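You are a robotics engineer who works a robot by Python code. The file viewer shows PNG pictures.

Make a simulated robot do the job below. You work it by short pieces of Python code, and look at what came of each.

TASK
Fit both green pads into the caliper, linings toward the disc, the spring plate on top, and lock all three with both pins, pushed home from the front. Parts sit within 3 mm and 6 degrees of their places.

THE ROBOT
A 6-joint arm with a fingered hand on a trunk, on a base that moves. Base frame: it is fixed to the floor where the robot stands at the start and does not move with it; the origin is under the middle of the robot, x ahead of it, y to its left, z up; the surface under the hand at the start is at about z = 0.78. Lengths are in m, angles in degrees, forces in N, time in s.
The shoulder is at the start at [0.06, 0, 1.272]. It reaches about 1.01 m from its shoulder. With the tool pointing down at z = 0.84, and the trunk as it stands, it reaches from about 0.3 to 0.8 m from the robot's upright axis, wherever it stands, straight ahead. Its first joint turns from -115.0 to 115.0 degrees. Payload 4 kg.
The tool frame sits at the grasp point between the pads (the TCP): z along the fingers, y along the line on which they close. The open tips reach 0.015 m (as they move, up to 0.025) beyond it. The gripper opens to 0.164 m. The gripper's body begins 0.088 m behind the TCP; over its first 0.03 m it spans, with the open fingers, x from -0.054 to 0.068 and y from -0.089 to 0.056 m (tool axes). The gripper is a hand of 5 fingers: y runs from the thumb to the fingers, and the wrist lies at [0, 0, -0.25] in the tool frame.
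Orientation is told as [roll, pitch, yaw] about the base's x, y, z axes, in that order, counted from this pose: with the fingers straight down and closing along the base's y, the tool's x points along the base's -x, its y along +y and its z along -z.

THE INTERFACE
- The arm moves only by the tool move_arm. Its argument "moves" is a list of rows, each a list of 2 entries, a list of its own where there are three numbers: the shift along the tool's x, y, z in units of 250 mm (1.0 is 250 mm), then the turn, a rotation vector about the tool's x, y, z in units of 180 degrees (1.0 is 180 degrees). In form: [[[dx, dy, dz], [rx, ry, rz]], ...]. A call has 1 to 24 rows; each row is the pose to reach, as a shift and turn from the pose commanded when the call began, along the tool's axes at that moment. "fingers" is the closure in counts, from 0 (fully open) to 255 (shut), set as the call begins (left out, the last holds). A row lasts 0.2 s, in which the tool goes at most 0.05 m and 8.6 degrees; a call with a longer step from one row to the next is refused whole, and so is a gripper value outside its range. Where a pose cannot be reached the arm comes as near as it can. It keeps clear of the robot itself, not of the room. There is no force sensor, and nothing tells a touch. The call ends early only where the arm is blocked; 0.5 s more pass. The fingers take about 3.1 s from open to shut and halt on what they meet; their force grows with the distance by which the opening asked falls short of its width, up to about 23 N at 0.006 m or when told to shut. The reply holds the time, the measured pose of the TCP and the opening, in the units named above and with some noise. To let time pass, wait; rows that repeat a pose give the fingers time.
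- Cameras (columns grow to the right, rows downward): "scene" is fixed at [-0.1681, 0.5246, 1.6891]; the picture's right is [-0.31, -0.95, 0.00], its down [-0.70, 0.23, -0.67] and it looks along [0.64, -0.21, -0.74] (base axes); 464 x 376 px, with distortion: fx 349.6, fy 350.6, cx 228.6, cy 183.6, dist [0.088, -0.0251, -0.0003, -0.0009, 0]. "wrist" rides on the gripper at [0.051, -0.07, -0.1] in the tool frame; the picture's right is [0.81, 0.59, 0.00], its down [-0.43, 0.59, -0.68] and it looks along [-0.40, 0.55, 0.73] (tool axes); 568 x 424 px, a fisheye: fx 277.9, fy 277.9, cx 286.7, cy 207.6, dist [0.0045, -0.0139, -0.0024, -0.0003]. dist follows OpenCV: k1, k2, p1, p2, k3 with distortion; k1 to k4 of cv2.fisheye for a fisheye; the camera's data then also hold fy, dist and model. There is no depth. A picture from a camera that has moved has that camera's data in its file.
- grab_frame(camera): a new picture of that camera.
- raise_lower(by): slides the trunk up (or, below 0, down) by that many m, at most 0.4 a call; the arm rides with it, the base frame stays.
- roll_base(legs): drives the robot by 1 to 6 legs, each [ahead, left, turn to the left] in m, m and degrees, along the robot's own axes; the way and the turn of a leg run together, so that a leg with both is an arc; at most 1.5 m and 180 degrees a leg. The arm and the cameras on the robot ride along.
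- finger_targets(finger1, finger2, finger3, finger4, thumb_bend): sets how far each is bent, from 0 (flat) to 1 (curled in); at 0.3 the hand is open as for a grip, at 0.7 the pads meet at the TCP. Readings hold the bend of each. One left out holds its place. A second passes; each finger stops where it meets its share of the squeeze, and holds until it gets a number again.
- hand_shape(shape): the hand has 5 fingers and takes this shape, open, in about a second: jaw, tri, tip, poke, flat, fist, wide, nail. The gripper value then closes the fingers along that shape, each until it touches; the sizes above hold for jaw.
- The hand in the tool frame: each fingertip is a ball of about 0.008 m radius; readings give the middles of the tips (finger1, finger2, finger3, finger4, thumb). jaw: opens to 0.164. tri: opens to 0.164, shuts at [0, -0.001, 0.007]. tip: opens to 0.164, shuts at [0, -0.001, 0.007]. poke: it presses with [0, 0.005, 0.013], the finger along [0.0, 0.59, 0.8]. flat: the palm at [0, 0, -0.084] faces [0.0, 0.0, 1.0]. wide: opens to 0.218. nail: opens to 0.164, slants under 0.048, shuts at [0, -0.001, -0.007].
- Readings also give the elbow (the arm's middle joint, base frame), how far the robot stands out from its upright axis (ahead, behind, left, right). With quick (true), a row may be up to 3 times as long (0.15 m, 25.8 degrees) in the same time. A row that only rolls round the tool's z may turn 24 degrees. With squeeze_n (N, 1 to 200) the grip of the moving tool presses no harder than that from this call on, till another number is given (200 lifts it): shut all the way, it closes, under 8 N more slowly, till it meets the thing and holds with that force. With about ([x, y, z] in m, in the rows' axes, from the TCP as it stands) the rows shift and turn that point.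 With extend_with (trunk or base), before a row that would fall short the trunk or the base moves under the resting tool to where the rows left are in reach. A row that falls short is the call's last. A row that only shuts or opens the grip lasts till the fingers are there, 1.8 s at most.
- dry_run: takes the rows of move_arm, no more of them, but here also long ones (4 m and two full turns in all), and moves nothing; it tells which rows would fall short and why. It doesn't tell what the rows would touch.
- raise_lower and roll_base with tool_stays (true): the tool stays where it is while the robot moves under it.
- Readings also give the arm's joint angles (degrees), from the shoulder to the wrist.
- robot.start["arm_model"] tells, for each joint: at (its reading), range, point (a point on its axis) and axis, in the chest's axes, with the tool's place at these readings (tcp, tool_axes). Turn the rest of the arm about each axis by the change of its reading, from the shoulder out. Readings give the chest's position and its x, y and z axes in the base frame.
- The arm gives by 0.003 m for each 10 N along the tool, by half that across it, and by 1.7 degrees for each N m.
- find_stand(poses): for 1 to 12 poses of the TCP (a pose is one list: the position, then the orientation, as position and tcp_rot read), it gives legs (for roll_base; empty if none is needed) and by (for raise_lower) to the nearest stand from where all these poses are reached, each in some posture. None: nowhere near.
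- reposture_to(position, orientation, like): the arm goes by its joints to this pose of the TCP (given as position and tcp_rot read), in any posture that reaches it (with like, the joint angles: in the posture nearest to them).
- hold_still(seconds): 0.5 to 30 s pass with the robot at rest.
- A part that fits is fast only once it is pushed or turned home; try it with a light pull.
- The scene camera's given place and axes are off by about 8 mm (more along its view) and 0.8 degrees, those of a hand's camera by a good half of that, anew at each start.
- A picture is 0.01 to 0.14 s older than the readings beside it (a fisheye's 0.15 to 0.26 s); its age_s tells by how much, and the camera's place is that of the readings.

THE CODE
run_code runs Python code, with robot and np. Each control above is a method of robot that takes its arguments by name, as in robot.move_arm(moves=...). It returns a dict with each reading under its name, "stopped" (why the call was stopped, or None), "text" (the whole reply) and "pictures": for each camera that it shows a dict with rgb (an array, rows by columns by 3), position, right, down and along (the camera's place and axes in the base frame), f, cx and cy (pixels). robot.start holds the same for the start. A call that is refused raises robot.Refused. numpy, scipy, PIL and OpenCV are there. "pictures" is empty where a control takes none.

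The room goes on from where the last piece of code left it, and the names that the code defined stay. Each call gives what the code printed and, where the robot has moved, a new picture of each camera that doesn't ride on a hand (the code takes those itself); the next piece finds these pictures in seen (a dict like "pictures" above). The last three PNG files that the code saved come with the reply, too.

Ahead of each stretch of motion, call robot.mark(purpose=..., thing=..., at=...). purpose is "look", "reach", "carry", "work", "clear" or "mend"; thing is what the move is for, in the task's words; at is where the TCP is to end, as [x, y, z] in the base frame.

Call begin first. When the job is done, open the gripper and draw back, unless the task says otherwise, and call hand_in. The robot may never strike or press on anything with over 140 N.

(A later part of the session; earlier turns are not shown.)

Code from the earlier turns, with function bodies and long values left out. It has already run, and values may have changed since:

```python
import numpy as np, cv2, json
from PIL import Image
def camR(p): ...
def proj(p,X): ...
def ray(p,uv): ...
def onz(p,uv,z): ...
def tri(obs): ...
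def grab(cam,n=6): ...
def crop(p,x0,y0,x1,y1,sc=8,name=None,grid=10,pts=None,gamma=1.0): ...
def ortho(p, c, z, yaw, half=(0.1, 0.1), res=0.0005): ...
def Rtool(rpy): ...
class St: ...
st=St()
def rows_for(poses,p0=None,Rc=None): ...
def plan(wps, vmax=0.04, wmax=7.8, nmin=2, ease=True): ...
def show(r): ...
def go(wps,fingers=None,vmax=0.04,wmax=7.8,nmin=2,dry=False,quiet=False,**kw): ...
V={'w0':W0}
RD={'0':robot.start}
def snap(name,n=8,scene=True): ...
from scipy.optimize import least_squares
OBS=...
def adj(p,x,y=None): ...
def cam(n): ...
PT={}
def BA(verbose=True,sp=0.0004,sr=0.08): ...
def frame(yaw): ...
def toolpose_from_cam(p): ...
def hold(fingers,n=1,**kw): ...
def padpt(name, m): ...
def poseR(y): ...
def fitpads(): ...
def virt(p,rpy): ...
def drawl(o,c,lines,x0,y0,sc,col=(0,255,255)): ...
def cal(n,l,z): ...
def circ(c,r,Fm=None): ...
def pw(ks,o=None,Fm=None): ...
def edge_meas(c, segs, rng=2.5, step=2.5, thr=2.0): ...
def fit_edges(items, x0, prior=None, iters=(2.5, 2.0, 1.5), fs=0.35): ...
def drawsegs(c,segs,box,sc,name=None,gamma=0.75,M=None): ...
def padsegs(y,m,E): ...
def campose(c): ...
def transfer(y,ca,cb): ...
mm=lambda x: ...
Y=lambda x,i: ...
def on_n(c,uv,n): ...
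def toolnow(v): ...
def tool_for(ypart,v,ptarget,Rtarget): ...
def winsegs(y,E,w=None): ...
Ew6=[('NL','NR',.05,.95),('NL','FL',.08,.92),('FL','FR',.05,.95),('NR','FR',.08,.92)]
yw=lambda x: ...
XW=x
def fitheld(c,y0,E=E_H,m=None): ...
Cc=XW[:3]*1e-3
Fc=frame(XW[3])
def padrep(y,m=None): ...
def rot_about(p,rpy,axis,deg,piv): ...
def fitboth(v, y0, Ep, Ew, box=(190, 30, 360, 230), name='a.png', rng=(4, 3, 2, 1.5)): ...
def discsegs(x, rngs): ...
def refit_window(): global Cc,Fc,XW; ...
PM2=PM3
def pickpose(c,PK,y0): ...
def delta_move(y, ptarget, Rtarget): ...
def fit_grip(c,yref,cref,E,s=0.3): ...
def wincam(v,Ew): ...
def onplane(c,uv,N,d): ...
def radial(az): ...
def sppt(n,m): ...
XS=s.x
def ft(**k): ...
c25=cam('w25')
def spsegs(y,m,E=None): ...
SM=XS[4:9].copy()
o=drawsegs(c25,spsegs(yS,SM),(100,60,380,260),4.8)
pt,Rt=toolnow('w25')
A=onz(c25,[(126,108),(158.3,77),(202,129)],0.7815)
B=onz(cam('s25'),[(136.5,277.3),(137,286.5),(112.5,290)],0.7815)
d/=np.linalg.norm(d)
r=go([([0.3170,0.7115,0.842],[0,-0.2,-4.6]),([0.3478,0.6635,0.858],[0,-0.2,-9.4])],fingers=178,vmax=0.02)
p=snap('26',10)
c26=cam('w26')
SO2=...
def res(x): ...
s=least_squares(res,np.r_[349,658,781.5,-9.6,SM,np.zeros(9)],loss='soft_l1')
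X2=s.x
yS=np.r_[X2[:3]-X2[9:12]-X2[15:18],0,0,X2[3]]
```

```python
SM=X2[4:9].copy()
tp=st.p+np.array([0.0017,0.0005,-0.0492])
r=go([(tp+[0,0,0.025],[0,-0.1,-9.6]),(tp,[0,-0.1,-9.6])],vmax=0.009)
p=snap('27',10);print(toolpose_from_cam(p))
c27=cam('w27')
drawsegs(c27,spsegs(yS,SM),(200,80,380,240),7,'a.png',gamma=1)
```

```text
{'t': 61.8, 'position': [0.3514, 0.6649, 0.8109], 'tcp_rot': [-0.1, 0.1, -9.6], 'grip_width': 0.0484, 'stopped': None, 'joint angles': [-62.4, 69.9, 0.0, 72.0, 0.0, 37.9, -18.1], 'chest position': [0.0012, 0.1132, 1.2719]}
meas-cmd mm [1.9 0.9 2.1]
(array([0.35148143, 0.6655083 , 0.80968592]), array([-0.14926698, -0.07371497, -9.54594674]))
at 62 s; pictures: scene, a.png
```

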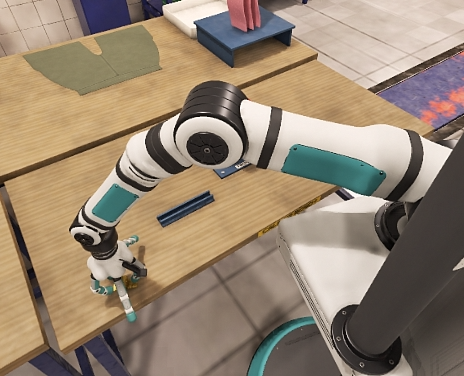

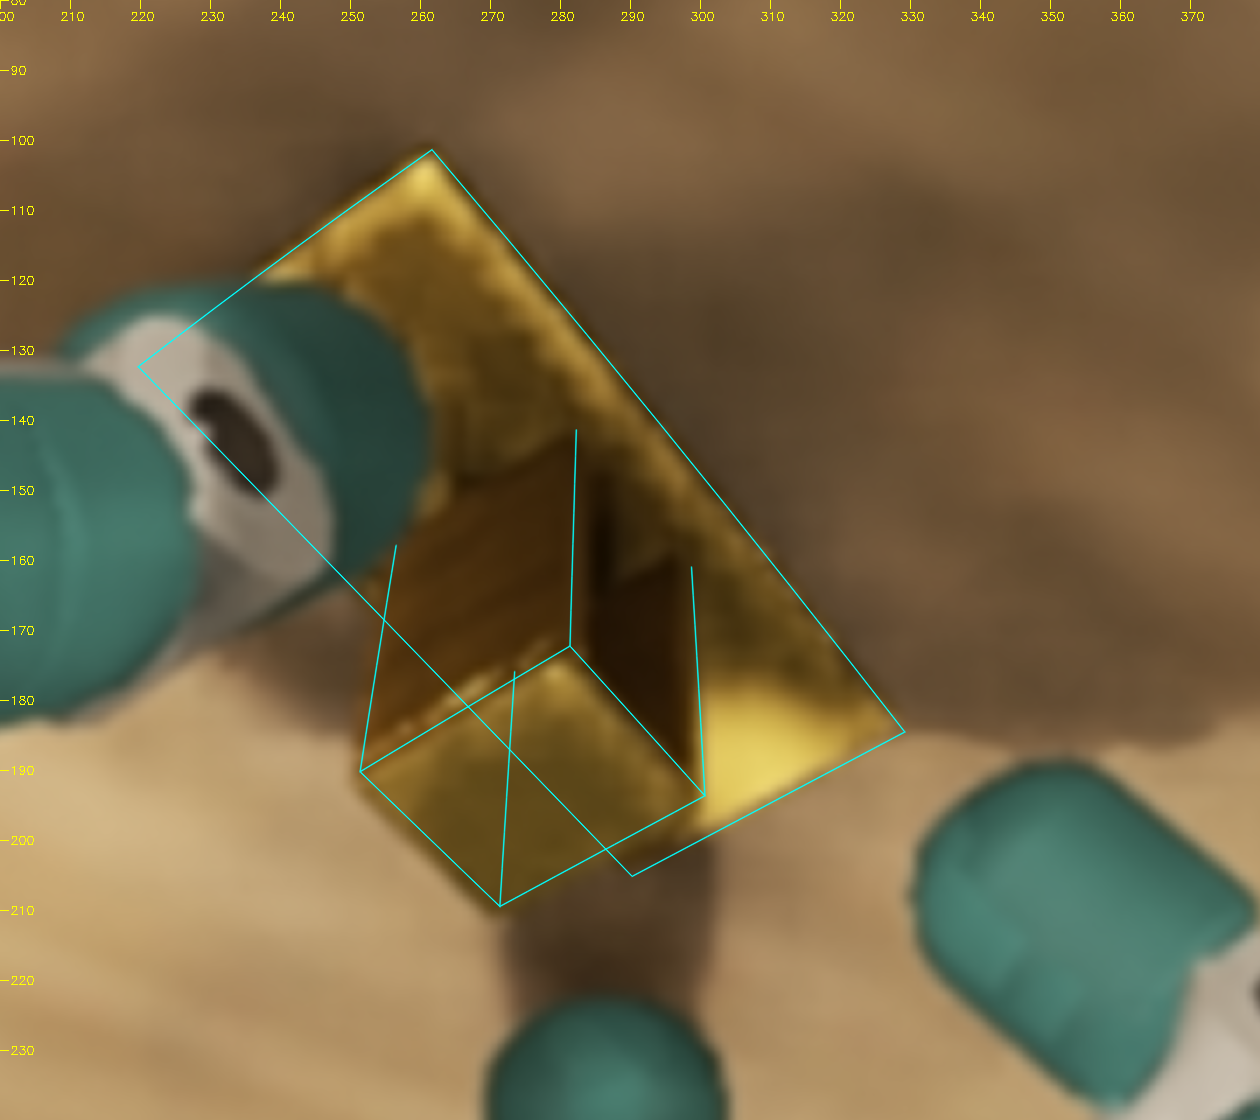

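```python
r=ft(finger2=0.725,finger3=0.725,thumb_bend=0.655)
p=snap('28',10,scene=False);c28=cam('w28')
drawsegs(c28,spsegs(yS,SM),(200,80,380,240),7,'a.png',gamma=1)
```

```text
{'t': 63.1, 'position': [0.3515, 0.665, 0.8112], 'tcp_rot': [-0.1, 0.1, -9.6], 'grip_width': 0.1, 'stopped': None, 'joint angles': [-62.3, 69.9, 0.0, 72.0, 0.0, 37.9, -18.1], 'chest position': [0.0011, 0.1132, 1.2719]}
[[0.1122, -0.0365, -0.0104], [0.0082, 0.0114, 0.0083], [-0.0089, 0.0111, 0.0081], [-0.1133, -0.0365, -0.0118], [0.0, -0.0195, 0.0065]] [0.0, 0.67, 0.67, 0.0, 0.65]
at 63 s; pictures: scene, a.png
```

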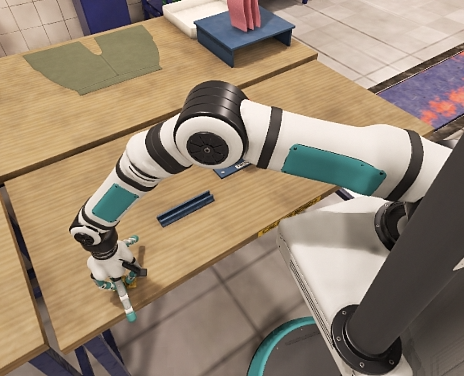

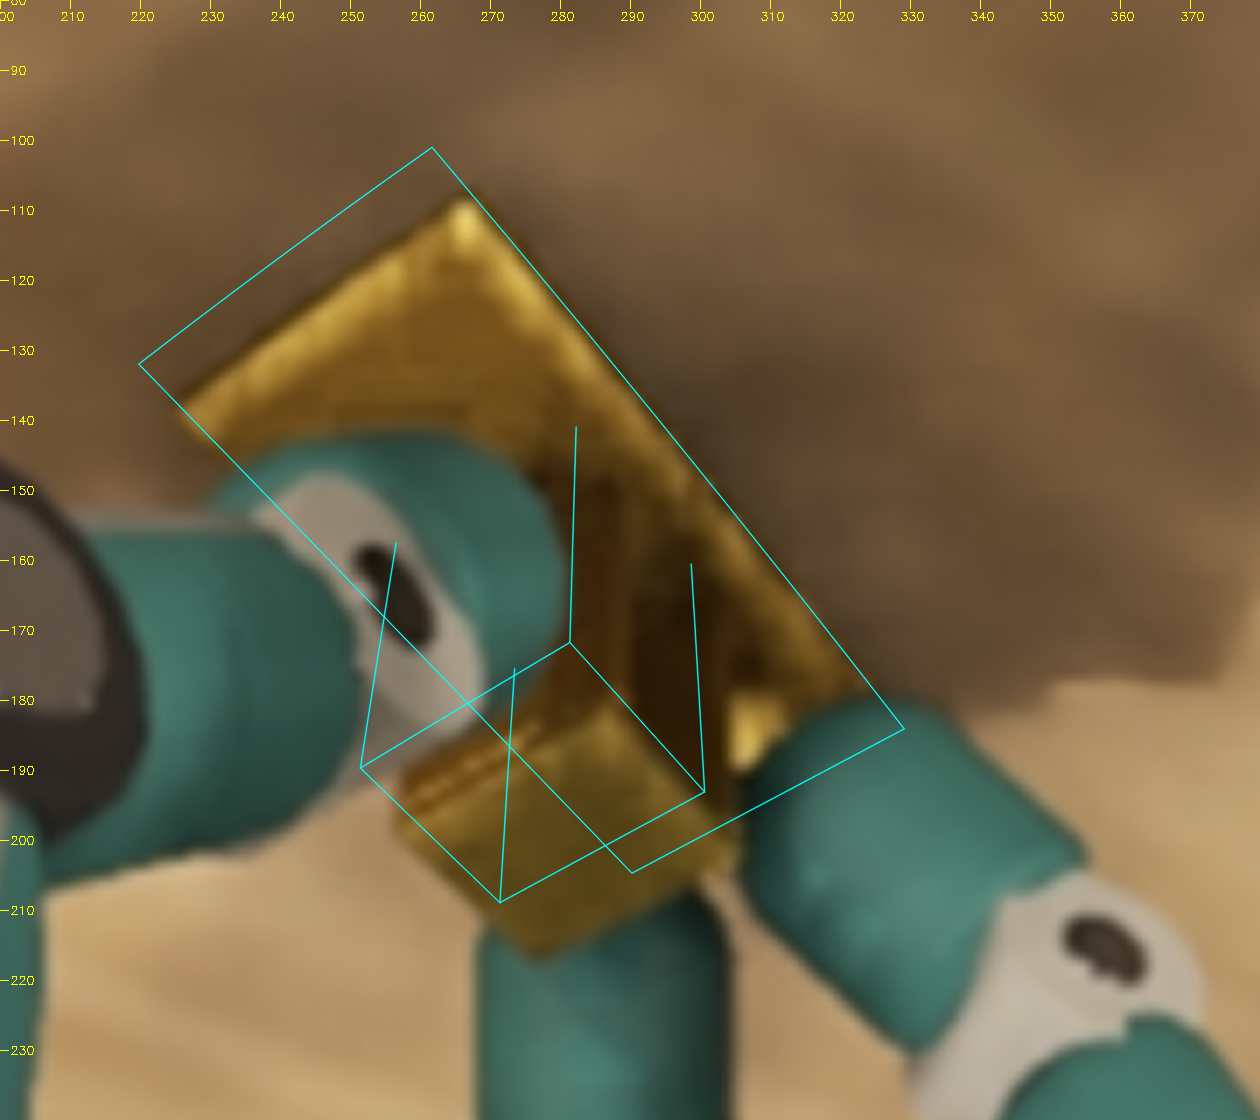

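```python
r=ft(finger2=0.70,finger3=0.70,thumb_bend=0.615)
p=snap('29',8,scene=False)
drawsegs(cam('w29'),spsegs(yS,SM),(200,80,380,240),7,'a.png',gamma=1)
```

```text
{'t': 64.1, 'position': [0.3514, 0.6649, 0.8111], 'tcp_rot': [-0.1, 0.1, -9.6], 'grip_width': 0.099, 'stopped': None, 'joint angles': [-62.3, 69.9, 0.0, 72.0, 0.0, 37.9, -18.1], 'chest position': [0.0011, 0.1132, 1.2719]}
[[0.1122, -0.0365, -0.0104], [0.0067, 0.0054, 0.0074], [-0.0071, 0.0061, 0.007], [-0.1133, -0.0365, -0.0118], [0.0, -0.0267, 0.0061]] [0.0, 0.69, 0.69, 0.0, 0.61]
at 64 s; pictures: scene, a.png
```

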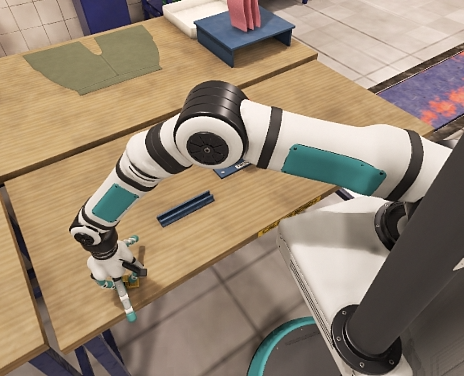

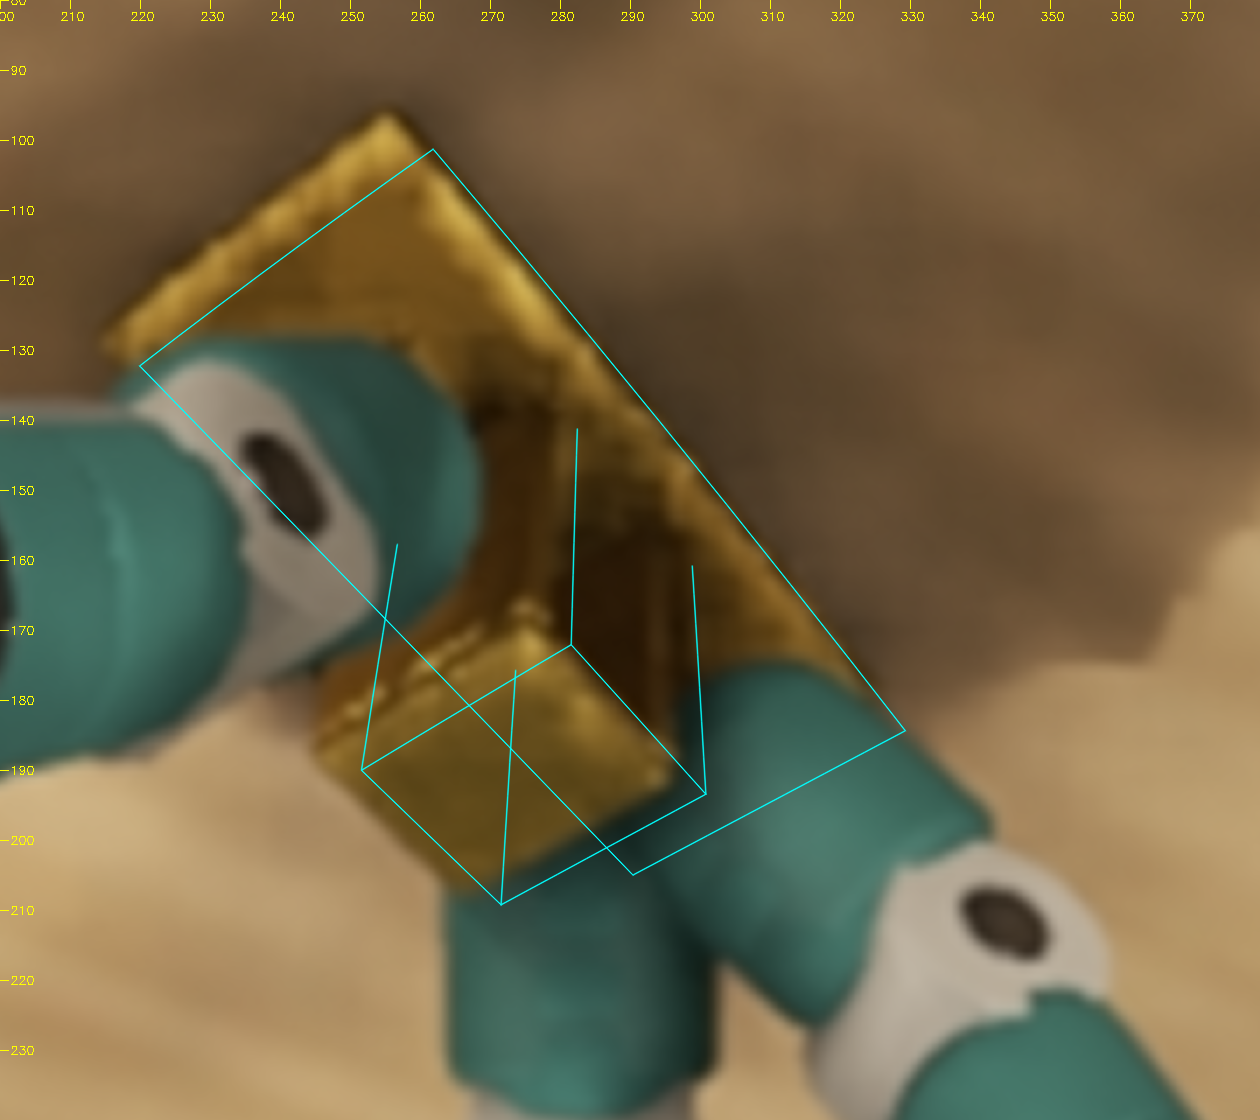

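```python
r=ft(finger2=0.725,finger3=0.725,thumb_bend=0.655)
p=snap('30',6,scene=False)
robot.mark(purpose='carry',thing='spring plate',at=[0.711,0.217,1.017])
r=go([(st.p+[0,0,0.05],st.rpy)],vmax=0.012);print(r['fingertips'],r['bend'])
p=snap('31',10)
Image.fromarray(np.hstack([crop(V['w30'],200,80,340,230,4.8,gamma=0.9),crop(V['w31'],200,80,340,230,4.8,gamma=0.9)])).save('a.png')
```

```text
{'t': 65.4, 'position': [0.3514, 0.6652, 0.8111], 'tcp_rot': [-0.1, 0.1, -9.6], 'grip_width': 0.1001, 'stopped': None, 'joint angles': [-62.4, 69.9, 0.0, 72.0, 0.0, 37.8, -18.1], 'chest position': [0.0011, 0.1133, 1.2718]}
[[0.1122, -0.0365, -0.0104], [0.0064, 0.0078, 0.0071], [-0.0055, 0.0083, 0.0073], [-0.1133, -0.0365, -0.0118], [0.0006, -0.0192, 0.007]] [0.0, 0.69, 0.69, 0.0, 0.64]
{'t': 67.0, 'position': [0.3502, 0.6653, 0.8597], 'tcp_rot': [-0.1, 0.1, -9.6], 'grip_width': 0.1, 'stopped': None, 'joint angles': [-62.4, 63.3, 0.0, 76.5, 0.0, 40.0, -18.1], 'chest position': [0.0011, 0.1131, 1.2719]}
meas-cmd mm [0.7 1.3 0.9]
[[0.1122, -0.0365, -0.0104], [0.0062, 0.0069, 0.0071], [-0.0054, 0.0064, 0.0066], [-0.1133, -0.0365, -0.0118], [0.0002, -0.019, 0.0048]] [0.0, 0.69, 0.69, 0.0, 0.63]
at 67 s; pictures: scene, a.png
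```

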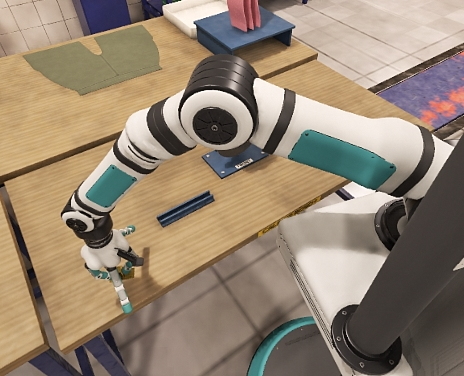

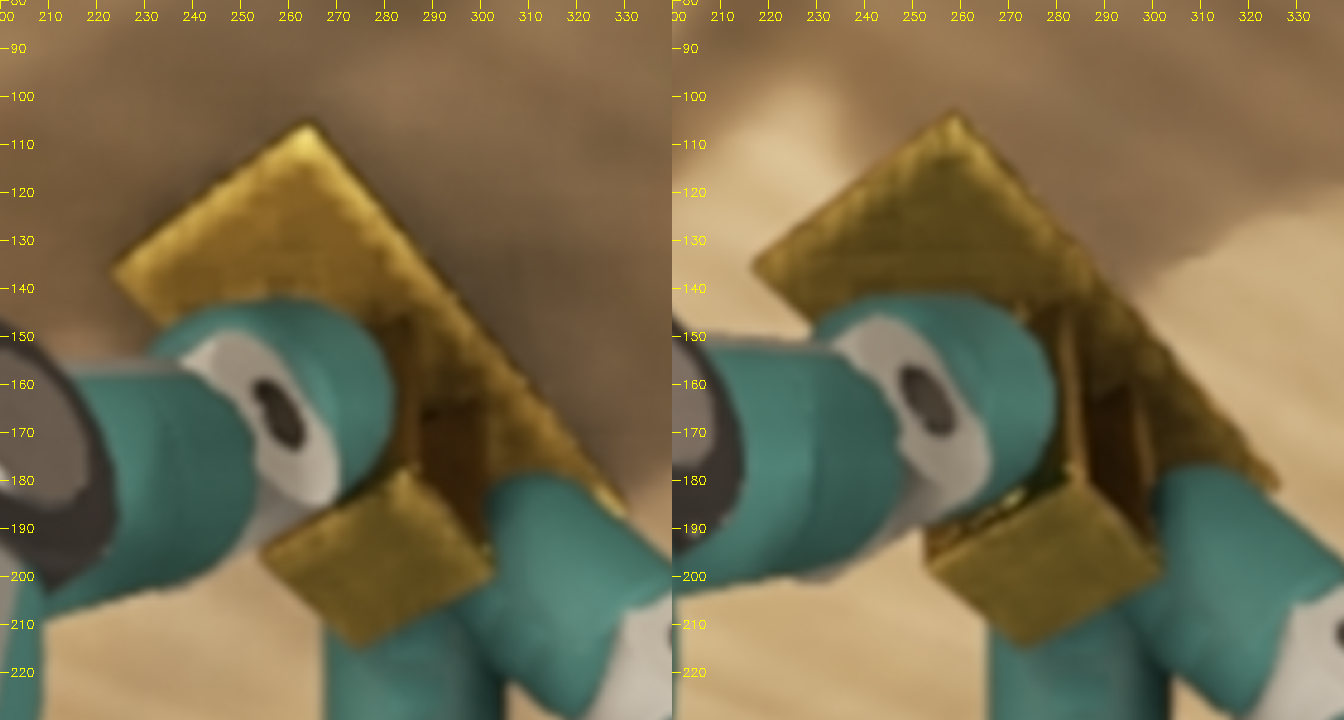

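```python
def sppose(c,PK,y0,m=None):
    m=SM if m is None else m
    s=least_squares(lambda y:(proj(c,np.array([sppt(n,m) for n in PK])@poseR(y).T+y[:3]*1e-3)-np.array(list(PK.values()))).ravel(),y0,loss='soft_l1');print(s.x.round(1),s.fun.round(1));return s.x
c31=cam('w31')
YS31=sppose(c31,dict(p_NR=(259,103),p_FR=(216.3,135.6),p_NL=(327,181.7),t_FL=(273.3,215.3),t_FR=(252.5,198.5),t_NR=(284.5,180.5),t_NL=(302.3,199.3)),np.r_[350,659,832,0,0,-9.6])
pT,eT=tool_for(YS31,'w31',cal(0,0,48),Fc);print(pT,eT)
W=[([0.40,0.60,0.98],[0,0,-5]),([0.58,0.39,1.10],[eT[0]/2,eT[1]/2,8]),([0.69,0.245,1.10],eT),(pT,eT)]
go(W,dry=True)
```

```text
[349.6 654.4 835.3  -7.3   0.4 -10.7] [ 0.4  0.5 -1.6  0.   0.3  0.2 -0.4 -0.7  0.3 -0.3 -0.4  0.2  0.7  0. ]
[0.71142877 0.21423706 1.07962775] [ 7.29828114 -0.48835263 16.2659057 ]
every row is in reach
fingertips at the last pose, as now bent (base frame): [[0.614, 0.147, 1.085], [0.703, 0.22, 1.074], [0.715, 0.224, 1.074], [0.83, 0.209, 1.087], [0.717, 0.196, 1.073]]
at 67 s; pictures: scene
```

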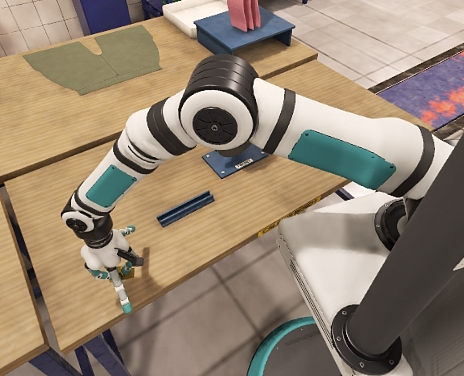

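```python
r=go(W,vmax=0.04);print(r['fingertips'],r['bend'])
p=snap('32',12);c32=cam('w32');print(toolpose_from_cam(p))
y0=transfer(YS31,c31,c32)
drawsegs(c32,spsegs(y0,SM)+winsegs(yw(XW),Ew6),(170,30,380,240),6,'a.png',gamma=0.8)
crop(p,0,0,568,424,2.4,'b.png',grid=40)
```

```text
{'t': 71.3, 'position': [0.7128, 0.2147, 1.0793], 'tcp_rot': [7.0, -0.1, 16.2], 'grip_width': 0.1, 'stopped': None, 'joint angles': [-6.5, 47.1, 0.0, 70.6, 7.8, 63.3, -103.2], 'chest position': [0.0028, 0.1102, 1.2722]}
meas-cmd mm [ 1.4  0.5 -0.3]
[[0.1122, -0.0365, -0.0104], [0.0052, 0.0079, 0.007], [-0.0054, 0.0064, 0.0066], [-0.1133, -0.0365, -0.0118], [0.0002, -0.0186, 0.0052]] [0.0, 0.69, 0.69, 0.0, 0.63]
(array([0.71241777, 0.21389053, 1.07970175]), array([ 6.82330637, -0.19391726, 16.10744011]))
at 71 s; pictures: scene, a.png, b.png
```

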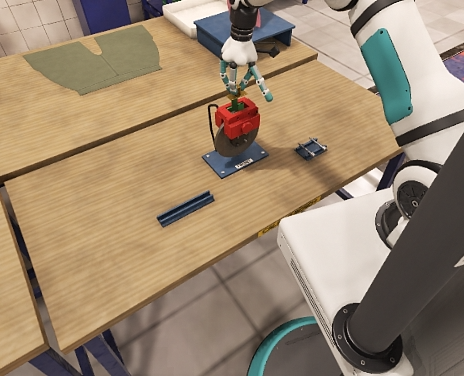

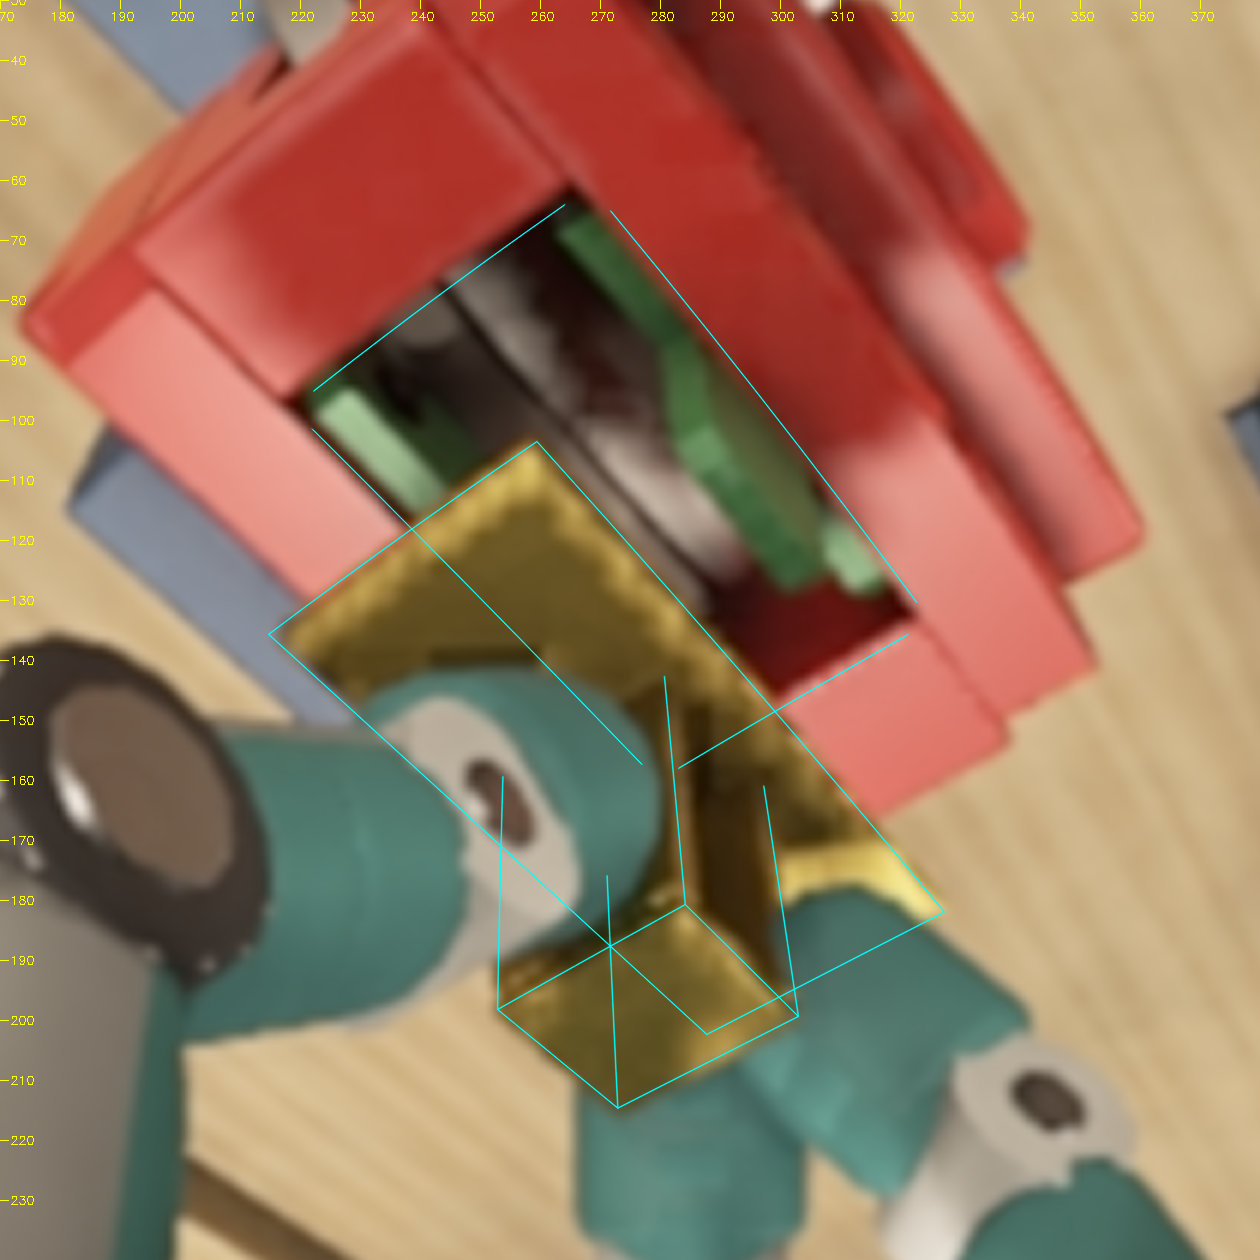

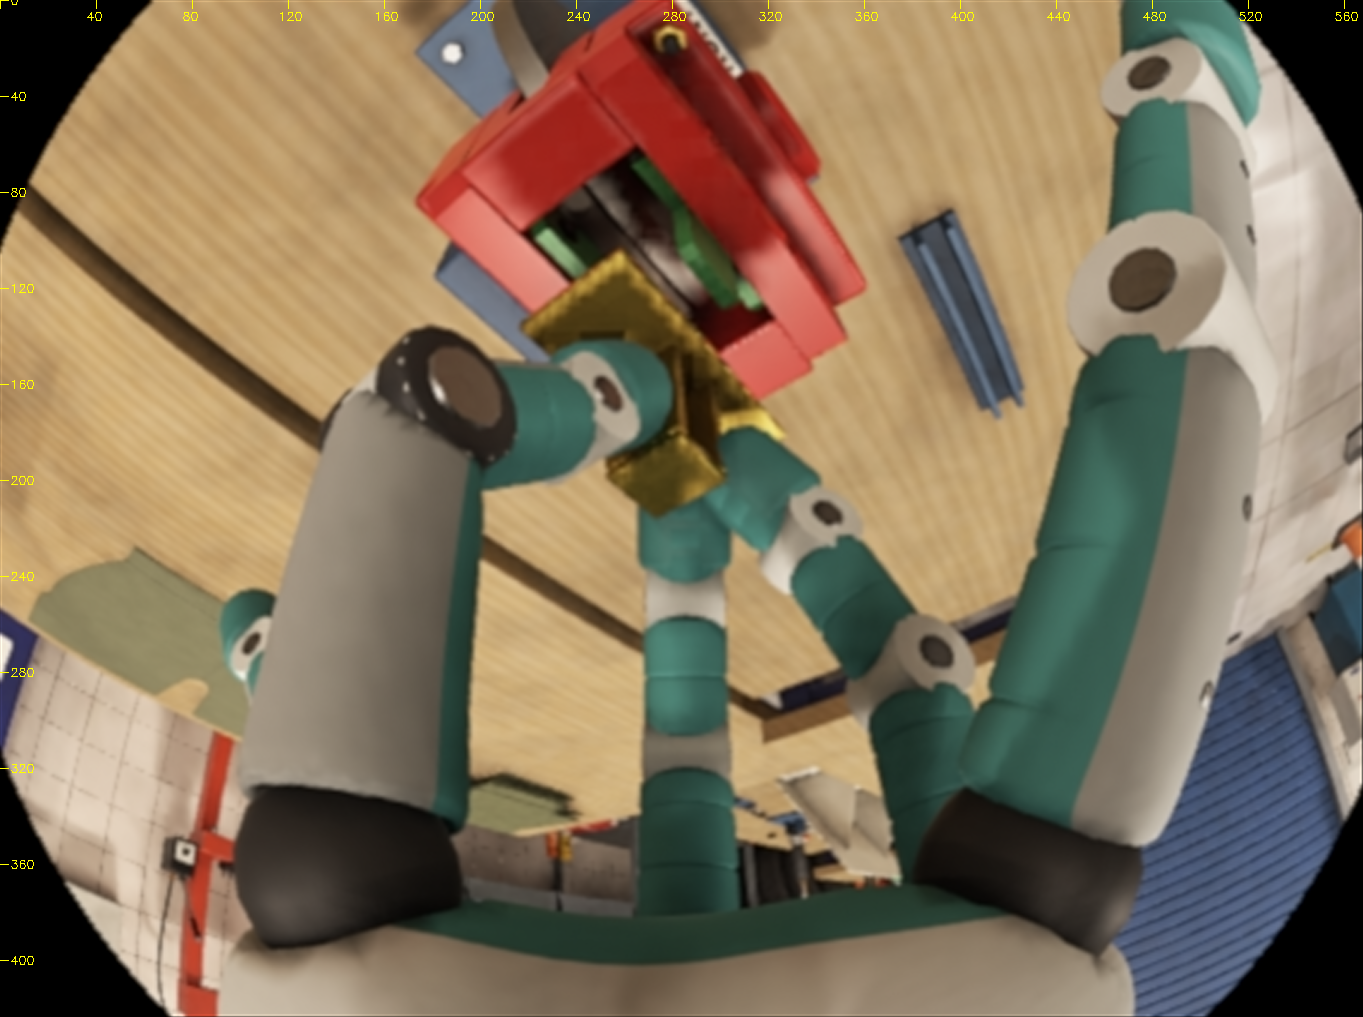

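```python
OBS['winNR']['w32']=(265.3,60.5);OBS['winFR']['w32']=(217.3,97);OBS['winNL']['w32']=(322,132.7)
print({k:(proj(cam('w32'),PT[k])[0]-OBS[k]['w32']).round(1) for k in('winNR','winFR','winNL')})
for k in('winNR','winFR','winNL'):del OBS[k]['w32']
WIN=dict(n=19.5,l=33.15)
Ew32=[('NR','FR',.08,.92),('FR','FL',.05,.3),('NL','FL',.05,.45),('NL','NR',.03,.15),('NL','NR',.75,.97)]
def wincam2(v,Ew,x0=np.zeros(3),sz=0.4):
    c=cam(v);x,sd,e,Mw=fit_edges([(c,lambda x:winsegs(np.r_[XW[:3]+x[:3],0,0,XW[3]+x[3]],Ew))],np.r_[x0,0],prior=lambda x:(x-np.r_[x0,0])/np.array([5,5,sz,0.2]),iters=(3,2,1.5))
    print('window shift',(Fc.T@x[:3]).round(1),x[3].round(2),round(e,2));c['position']=c['position']-x[:3]*1e-3;return c,Mw,x
c32,Mw,xs=wincam2('w32',Ew32,Fc@np.array([1,-1.3,0]))
# plate size from views on the table and in the hand
EP=[('p_NR','p_FR',.1,.9),('p_NR','p_NL',.05,.95),('p_FR','p_FL',.03,.15),('t_FR','t_FL',.1,.9),('t_FL','t_NL',.1,.9),('t_NR','t_NL',.1,.9),('t_NR','t_FR',.1,.9)]
EPt=[('p_NR','p_FR',.1,.9),('p_NR','p_NL',.05,.95),('p_FR','p_FL',.03,.3),('p_NL','p_FL',.1,.7),('t_FL','t_NL',.05,.3),('t_NR','t_NL',.1,.9),('t_NR','t_FR',.1,.9)]
y24=np.r_[XS[0]+.2,XS[1]-1.2,XS[2],0,0,XS[3]]
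def f(x,i,E):
    y=x[5+6*i:11+6*i];return spsegs(y,x[:5],E)
x0=np.r_[SM,y24,yS,yS+[0.5,0,0,0,0,0],transfer(YS31,c31,c32)]
def pr(x):
    r=[(x[:5]-x0[:5])/2]
    for i in range(3):r.append((x[5+6*i+2:5+6*i+5]-[781.3,0,0])/[1,0.2,0.2])
    return np.concatenate(r)
it=[(cam('w24'),lambda x:f(x,0,EPt)),(c26,lambda x:f(x,1,EPt+[('t_FR','t_FL',.4,.9)])),(c27,lambda x:f(x,2,[('p_NR','p_FR',.1,.5),('p_NR','p_NL',.05,.95),('p_NL','p_FL',.1,.7)]+EP[3:])),(c32,lambda x:f(x,3,EP))]
x,sd,e,M=fit_edges(it,x0,prior=pr,iters=(3,2,1.5));print(x[:5].round(2),sd[:5].round(2),e);print(x[5:].reshape(-1,6).round(1));SM2=x[:5];YS32=x[23:29]
def sprep(y,m=None):
    m=SM2 if m is None else m
    print('plate',(Fc.T@(y[:3]-Cc*1e3)).round(1),'rpy',(y[3:]-[0,0,XW[3]]).round(1),{k:(Fc.T@(poseR(y)@sppt(k,m)*1e3+y[:3]-Cc*1e3)).round(1).tolist() for k in('p_NR','p_NL','p_FR','p_FL')})
sprep(YS32)
# pads
yN=np.r_[cal(-16.3,-0.8,21.7)*1e3,0,0,XW[3]-180];yF=np.r_[cal(16.5,0,21.7)*1e3,0,0,XW[3]]
EN=[('su_f_L','tr_f_L',.1,.9),('tr_f_L','tl_f_L',.2,.9),('tu_f_L','tu_f_R',.1,.9),('tu_b_L','tu_b_R',.1,.9),('su_f_R','tr_f_R',.1,.4),('su_f_L','su_b_L',.2,.8)]
EF=[('su_f_R','tr_f_R',.1,.9),('su_b_R','tr_b_R',.1,.9),('su_f_R','su_b_R',.2,.8)]
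yN2,sd,e,MN=fit_edges([(c32,lambda y:padsegs(y,PM2,EN))],yN,prior=lambda y:(y-yN)/[3,3,0.2,0.2,0.7,0.5],iters=(2.5,2,1.5));padrep(yN2)
yF2,sd,e,MF=fit_edges([(c32,lambda y:padsegs(y,PM2,EF))],yF,prior=lambda y:(y-yF)/[3,3,0.2,0.2,0.3,0.3],iters=(2.5,2,1.5));padrep(yF2)
drawsegs(c32,spsegs(YS32,SM2,EP)+winsegs(yw(XW),Ew32)+padsegs(yN2,PM2,EN)+padsegs(yF2,PM2,EF),(205,50,340,225),7.5,'a.png',gamma=0.8,M=M[3]+Mw[0]+MN[0]+MF[0])
```

```text
{'winNR': array([2.3, 1.4]), 'winFR': array([1.9, 0.5]), 'winNL': array([2.4, 1. ])}
window shift [ 0.6 -1.6  0.3] 0.03 0.19
[13.91 31.32  8.96  7.87 29.35] [0.06 0.1  0.06 0.09 0.18] 0.19633625007418026
[[ 316.1  708.2  781.6    0.    -0.    -4.5]
 [ 350.7  658.3  781.3   -0.1   -0.    -9.7]
 [ 351.1  658.   780.9   -0.    -0.    -9.5]
 [ 713.6  209.  1053.2   -0.1   -0.4   15.7]]
plate [ 0.5  0.8 47. ] rpy [-0.1 -0.4  0.5] {'p_NR': [-13.1, -30.7, 46.9], 'p_NL': [-13.7, 32.0, 46.8], 'p_FR': [14.7, -30.4, 47.1], 'p_FL': [14.1, 32.3, 47.0]}
top [-16.6  -0.1  21.7]; botbackL [-18.2 -32.1 -62.3]; botbackR [-18.3  32.  -62.3]; botlinL [ -4.6 -31.2 -62.9]; botlinR [ -4.7  31.1 -62.9]; holeL [-16.3 -20.9 -12.3]; holeR [-16.4  20.8 -12.3]; 
top [16.9  0.  21.7]; botbackL [ 19.1  32.1 -62.3]; botbackR [ 19.1 -32.  -62.3]; botlinL [  5.5  31.2 -63. ]; botlinR [  5.5 -31.1 -62.9]; holeL [ 16.9  20.9 -12.3]; holeR [ 16.9 -20.8 -12.3];
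at 71 s; pictures: a.png
```

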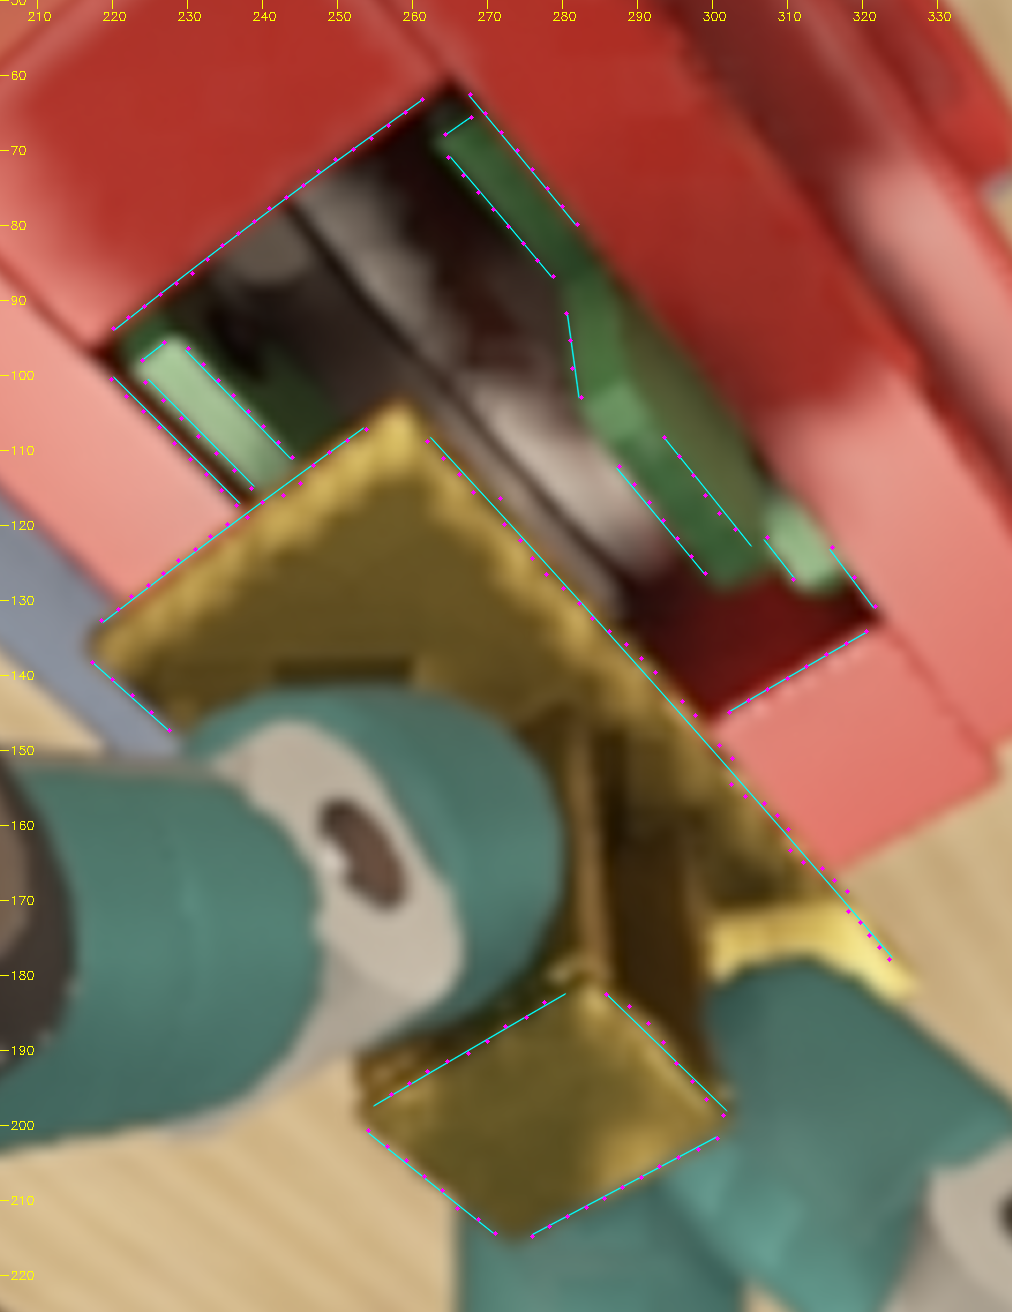

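```python
pT,eT=delta_move(YS32,cal(0.15,0,27),Fc)
r=go([(pT,eT)],vmax=0.005,wmax=1)
p=snap('33',12)
def fitplate(v,yprev,cprev,Ew,xs0,EN_=None,E=EP,box=(195,50,345,225)):
    c,Mw,xs=wincam2(v,Ew,xs0)
    y0=transfer(yprev,cprev,c)
    y,sd,e,M=fit_edges([(c,lambda y:spsegs(y,SM2,E))],y0,iters=(2.5,2,1.5));sprep(y);print('in-hand change',(y-y0).round(1),sd.round(1))
    segs=spsegs(y,SM2,E)+winsegs(yw(XW),Ew);MM=M[0]+Mw[0]
    if EN_:
        yn,sd,e,MN=fit_edges([(c,lambda y:padsegs(y,PM2,EN_))],yN2,prior=lambda y:(y-yN2)/[3,3,0.2,0.2,0.7,0.5],iters=(2,1.5));padrep(yn);segs+=padsegs(yn,PM2,EN_);MM+=MN[0]
    drawsegs(c,segs,box,7,'a.png',gamma=0.8,M=MM);return y,c,xs
Ew33=[('NR','FR',.08,.92),('FR','FL',.03,.2),('NL','FL',.03,.25),('NL','NR',.03,.1),('NL','NR',.75,.97)]
YS33,c33,xs=fitplate('w33',YS32,c32,Ew33,xs[:3],EN[:4])
```

```text
{'t': 72.8, 'position': [0.7113, 0.2135, 1.0594], 'tcp_rot': [7.2, 0.2, 15.7], 'grip_width': 0.1, 'stopped': None, 'joint angles': [-6.4, 48.7, 0.0, 70.8, 8.1, 62.0, -103.1], 'chest position': [0.0028, 0.1102, 1.2722]}
meas-cmd mm [-0.2  0.1 -0.3]
window shift [-0.5 -2.2  0.3] 0.09 0.17
plate [-1.   0.8 27.2] rpy [0.6 0.4 0.5] {'p_NR': [-14.6, -30.7, 26.9], 'p_NL': [-15.1, 32.0, 27.6], 'p_FR': [13.2, -30.4, 26.7], 'p_FL': [12.7, 32.2, 27.4]}
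in-hand change [-0.2  0.1  0.1  0.5  0.2  0.4] [0.1 0.2 0.3 0.5 0.3 0.3]
top [-16.4  -0.4  21.7]; botbackL [-18.1 -32.5 -62.3]; botbackR [-18.2  31.7 -62.3]; botlinL [ -4.5 -31.5 -62.9]; botlinR [ -4.6  30.8 -62.9]; holeL [-16.2 -21.2 -12.3]; holeR [-16.3  20.5 -12.3];
at 73 s; pictures: scene, a.png
```

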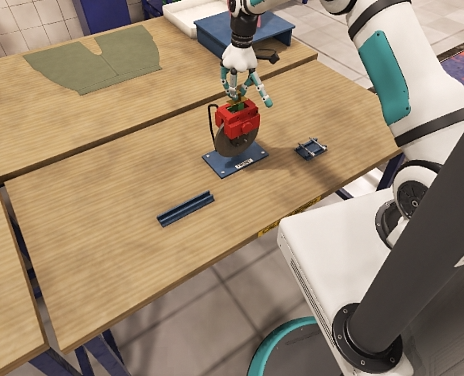

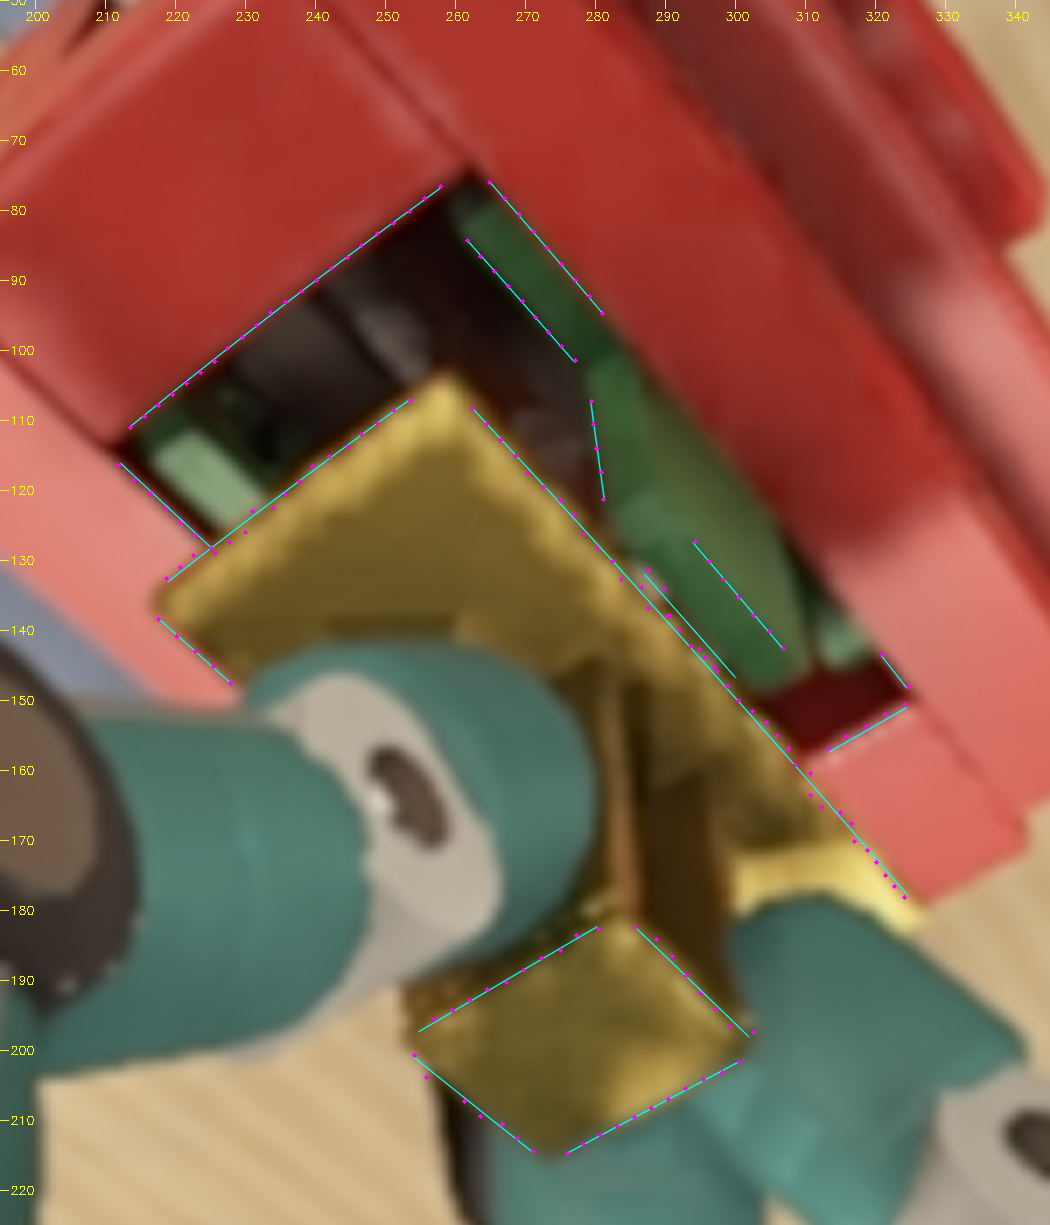

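```python
r=go([(st.p+Fc@np.array([1.2,-0.6,-2.5])*1e-3,st.rpy+[0,0,-0.3])],vmax=0.002,wmax=1)
p=snap('34',12,scene=False)
YS34,c34,xs=fitplate('w34',YS33,c33,Ew33,xs[:3],[EN[0],EN[1],EN[3]])
```

```text
{'t': 73.6, 'position': [0.7123, 0.2128, 1.0575], 'tcp_rot': [7.2, 0.2, 15.7], 'grip_width': 0.1, 'stopped': None, 'joint angles': [-6.3, 49.1, 0.0, 70.5, 8.1, 61.9, -103.1], 'chest position': [0.0028, 0.1102, 1.2722]}
meas-cmd mm [-0.6 -0.3  0.3]
window shift [ 0.5 -1.9  0.2] 0.07 0.15
plate [ 0.5 -0.1 24.8] rpy [0.7 0.5 0.8] {'p_NR': [-13.0, -31.6, 24.5], 'p_NL': [-13.9, 31.0, 25.3], 'p_FR': [14.8, -31.3, 24.3], 'p_FL': [14.0, 31.4, 25.1]}
in-hand change [-0.2  0.1 -0.   0.2  0.2  0.4] [0.1 0.2 0.2 0.4 0.3 0.3]
top [-16.5  -0.5  21.7]; botbackL [-18.  -32.6 -62.3]; botbackR [-18.1  31.6 -62.3]; botlinL [ -4.4 -31.6 -62.9]; botlinR [ -4.6  30.7 -62.9]; holeL [-16.2 -21.3 -12.3]; holeR [-16.3  20.3 -12.3];
at 74 s; pictures: scene, a.png
```

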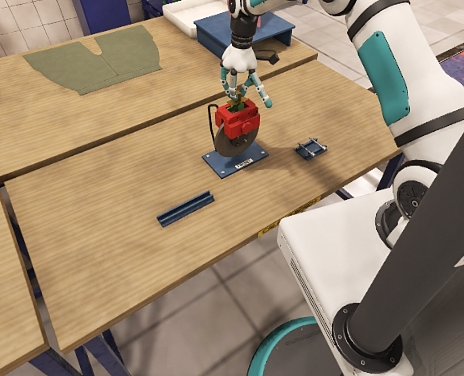

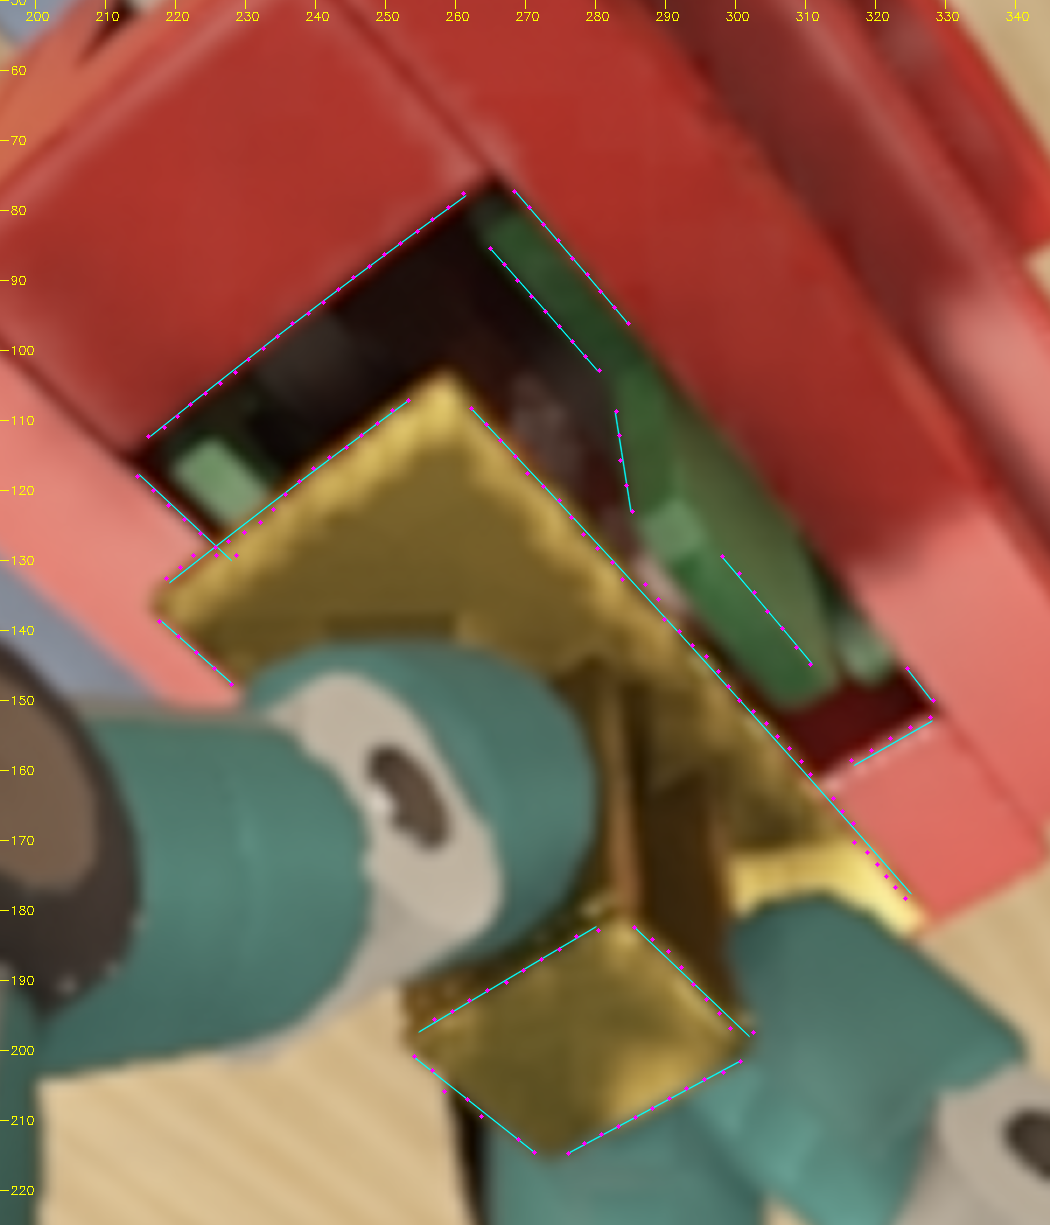

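```python
r=go([(st.p+Fc@np.array([-0.2,0,-20])*1e-3,st.rpy+[0,0,-0.4])],vmax=0.004,wmax=1);print(r['fingertips'])
p=snap('35',12,scene=False)
Ew35=[('NR','FR',.08,.92),('NL','NR',.7,.97),('NL','NR',.03,.1)]
EP35=[('p_NR','p_FR',.1,.9),('p_NR','p_NL',.05,.35),('p_FR','p_FL',.03,.15)]+EP[3:]
YS35,c35,xs=fitplate('w35',YS34,c34,Ew35,xs[:3],[EN[0],EN[3]],E=EP35,box=(190,70,350,235))
```

```text
{'t': 75.5, 'position': [0.7115, 0.2145, 1.0379], 'tcp_rot': [7.5, 0.0, 15.0], 'grip_width': 0.1, 'stopped': None, 'joint angles': [-6.3, 50.6, 0.0, 71.0, 8.7, 59.8, -103.3], 'chest position': [0.0025, 0.1103, 1.2721]}
meas-cmd mm [-1.2  1.4  0.7]
[[0.1122, -0.0365, -0.0104], [0.0062, 0.0052, 0.0062], [-0.0041, 0.0051, 0.0052], [-0.1133, -0.0365, -0.0118], [-0.0008, -0.0219, 0.0074]]
window shift [-0.7 -2.3  0.2] 0.04 0.08
plate [0.8 0.2 3.5] rpy [-1.7  1.3 -2.1] {'p_NR': [-14.2, -30.6, 4.8], 'p_NL': [-11.9, 32.0, 2.9], 'p_FR': [13.6, -31.6, 4.1], 'p_FL': [15.9, 30.9, 2.3]}
in-hand change [ 0.9 -0.7 -0.9 -2.8  1.1 -2.5] [0.4 0.5 0.6 0.8 0.7 1.2]
top [-16.1  -0.1  21.7]; botbackL [-21.4 -32.2 -62.2]; botbackR [-21.4  32.  -62.2]; botlinL [ -7.8 -31.2 -63.3]; botlinR [ -7.9  31.1 -63.3]; holeL [-17.4 -20.9 -12.3]; holeR [-17.4  20.8 -12.3];
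at 76 s; pictures: scene, a.png
```

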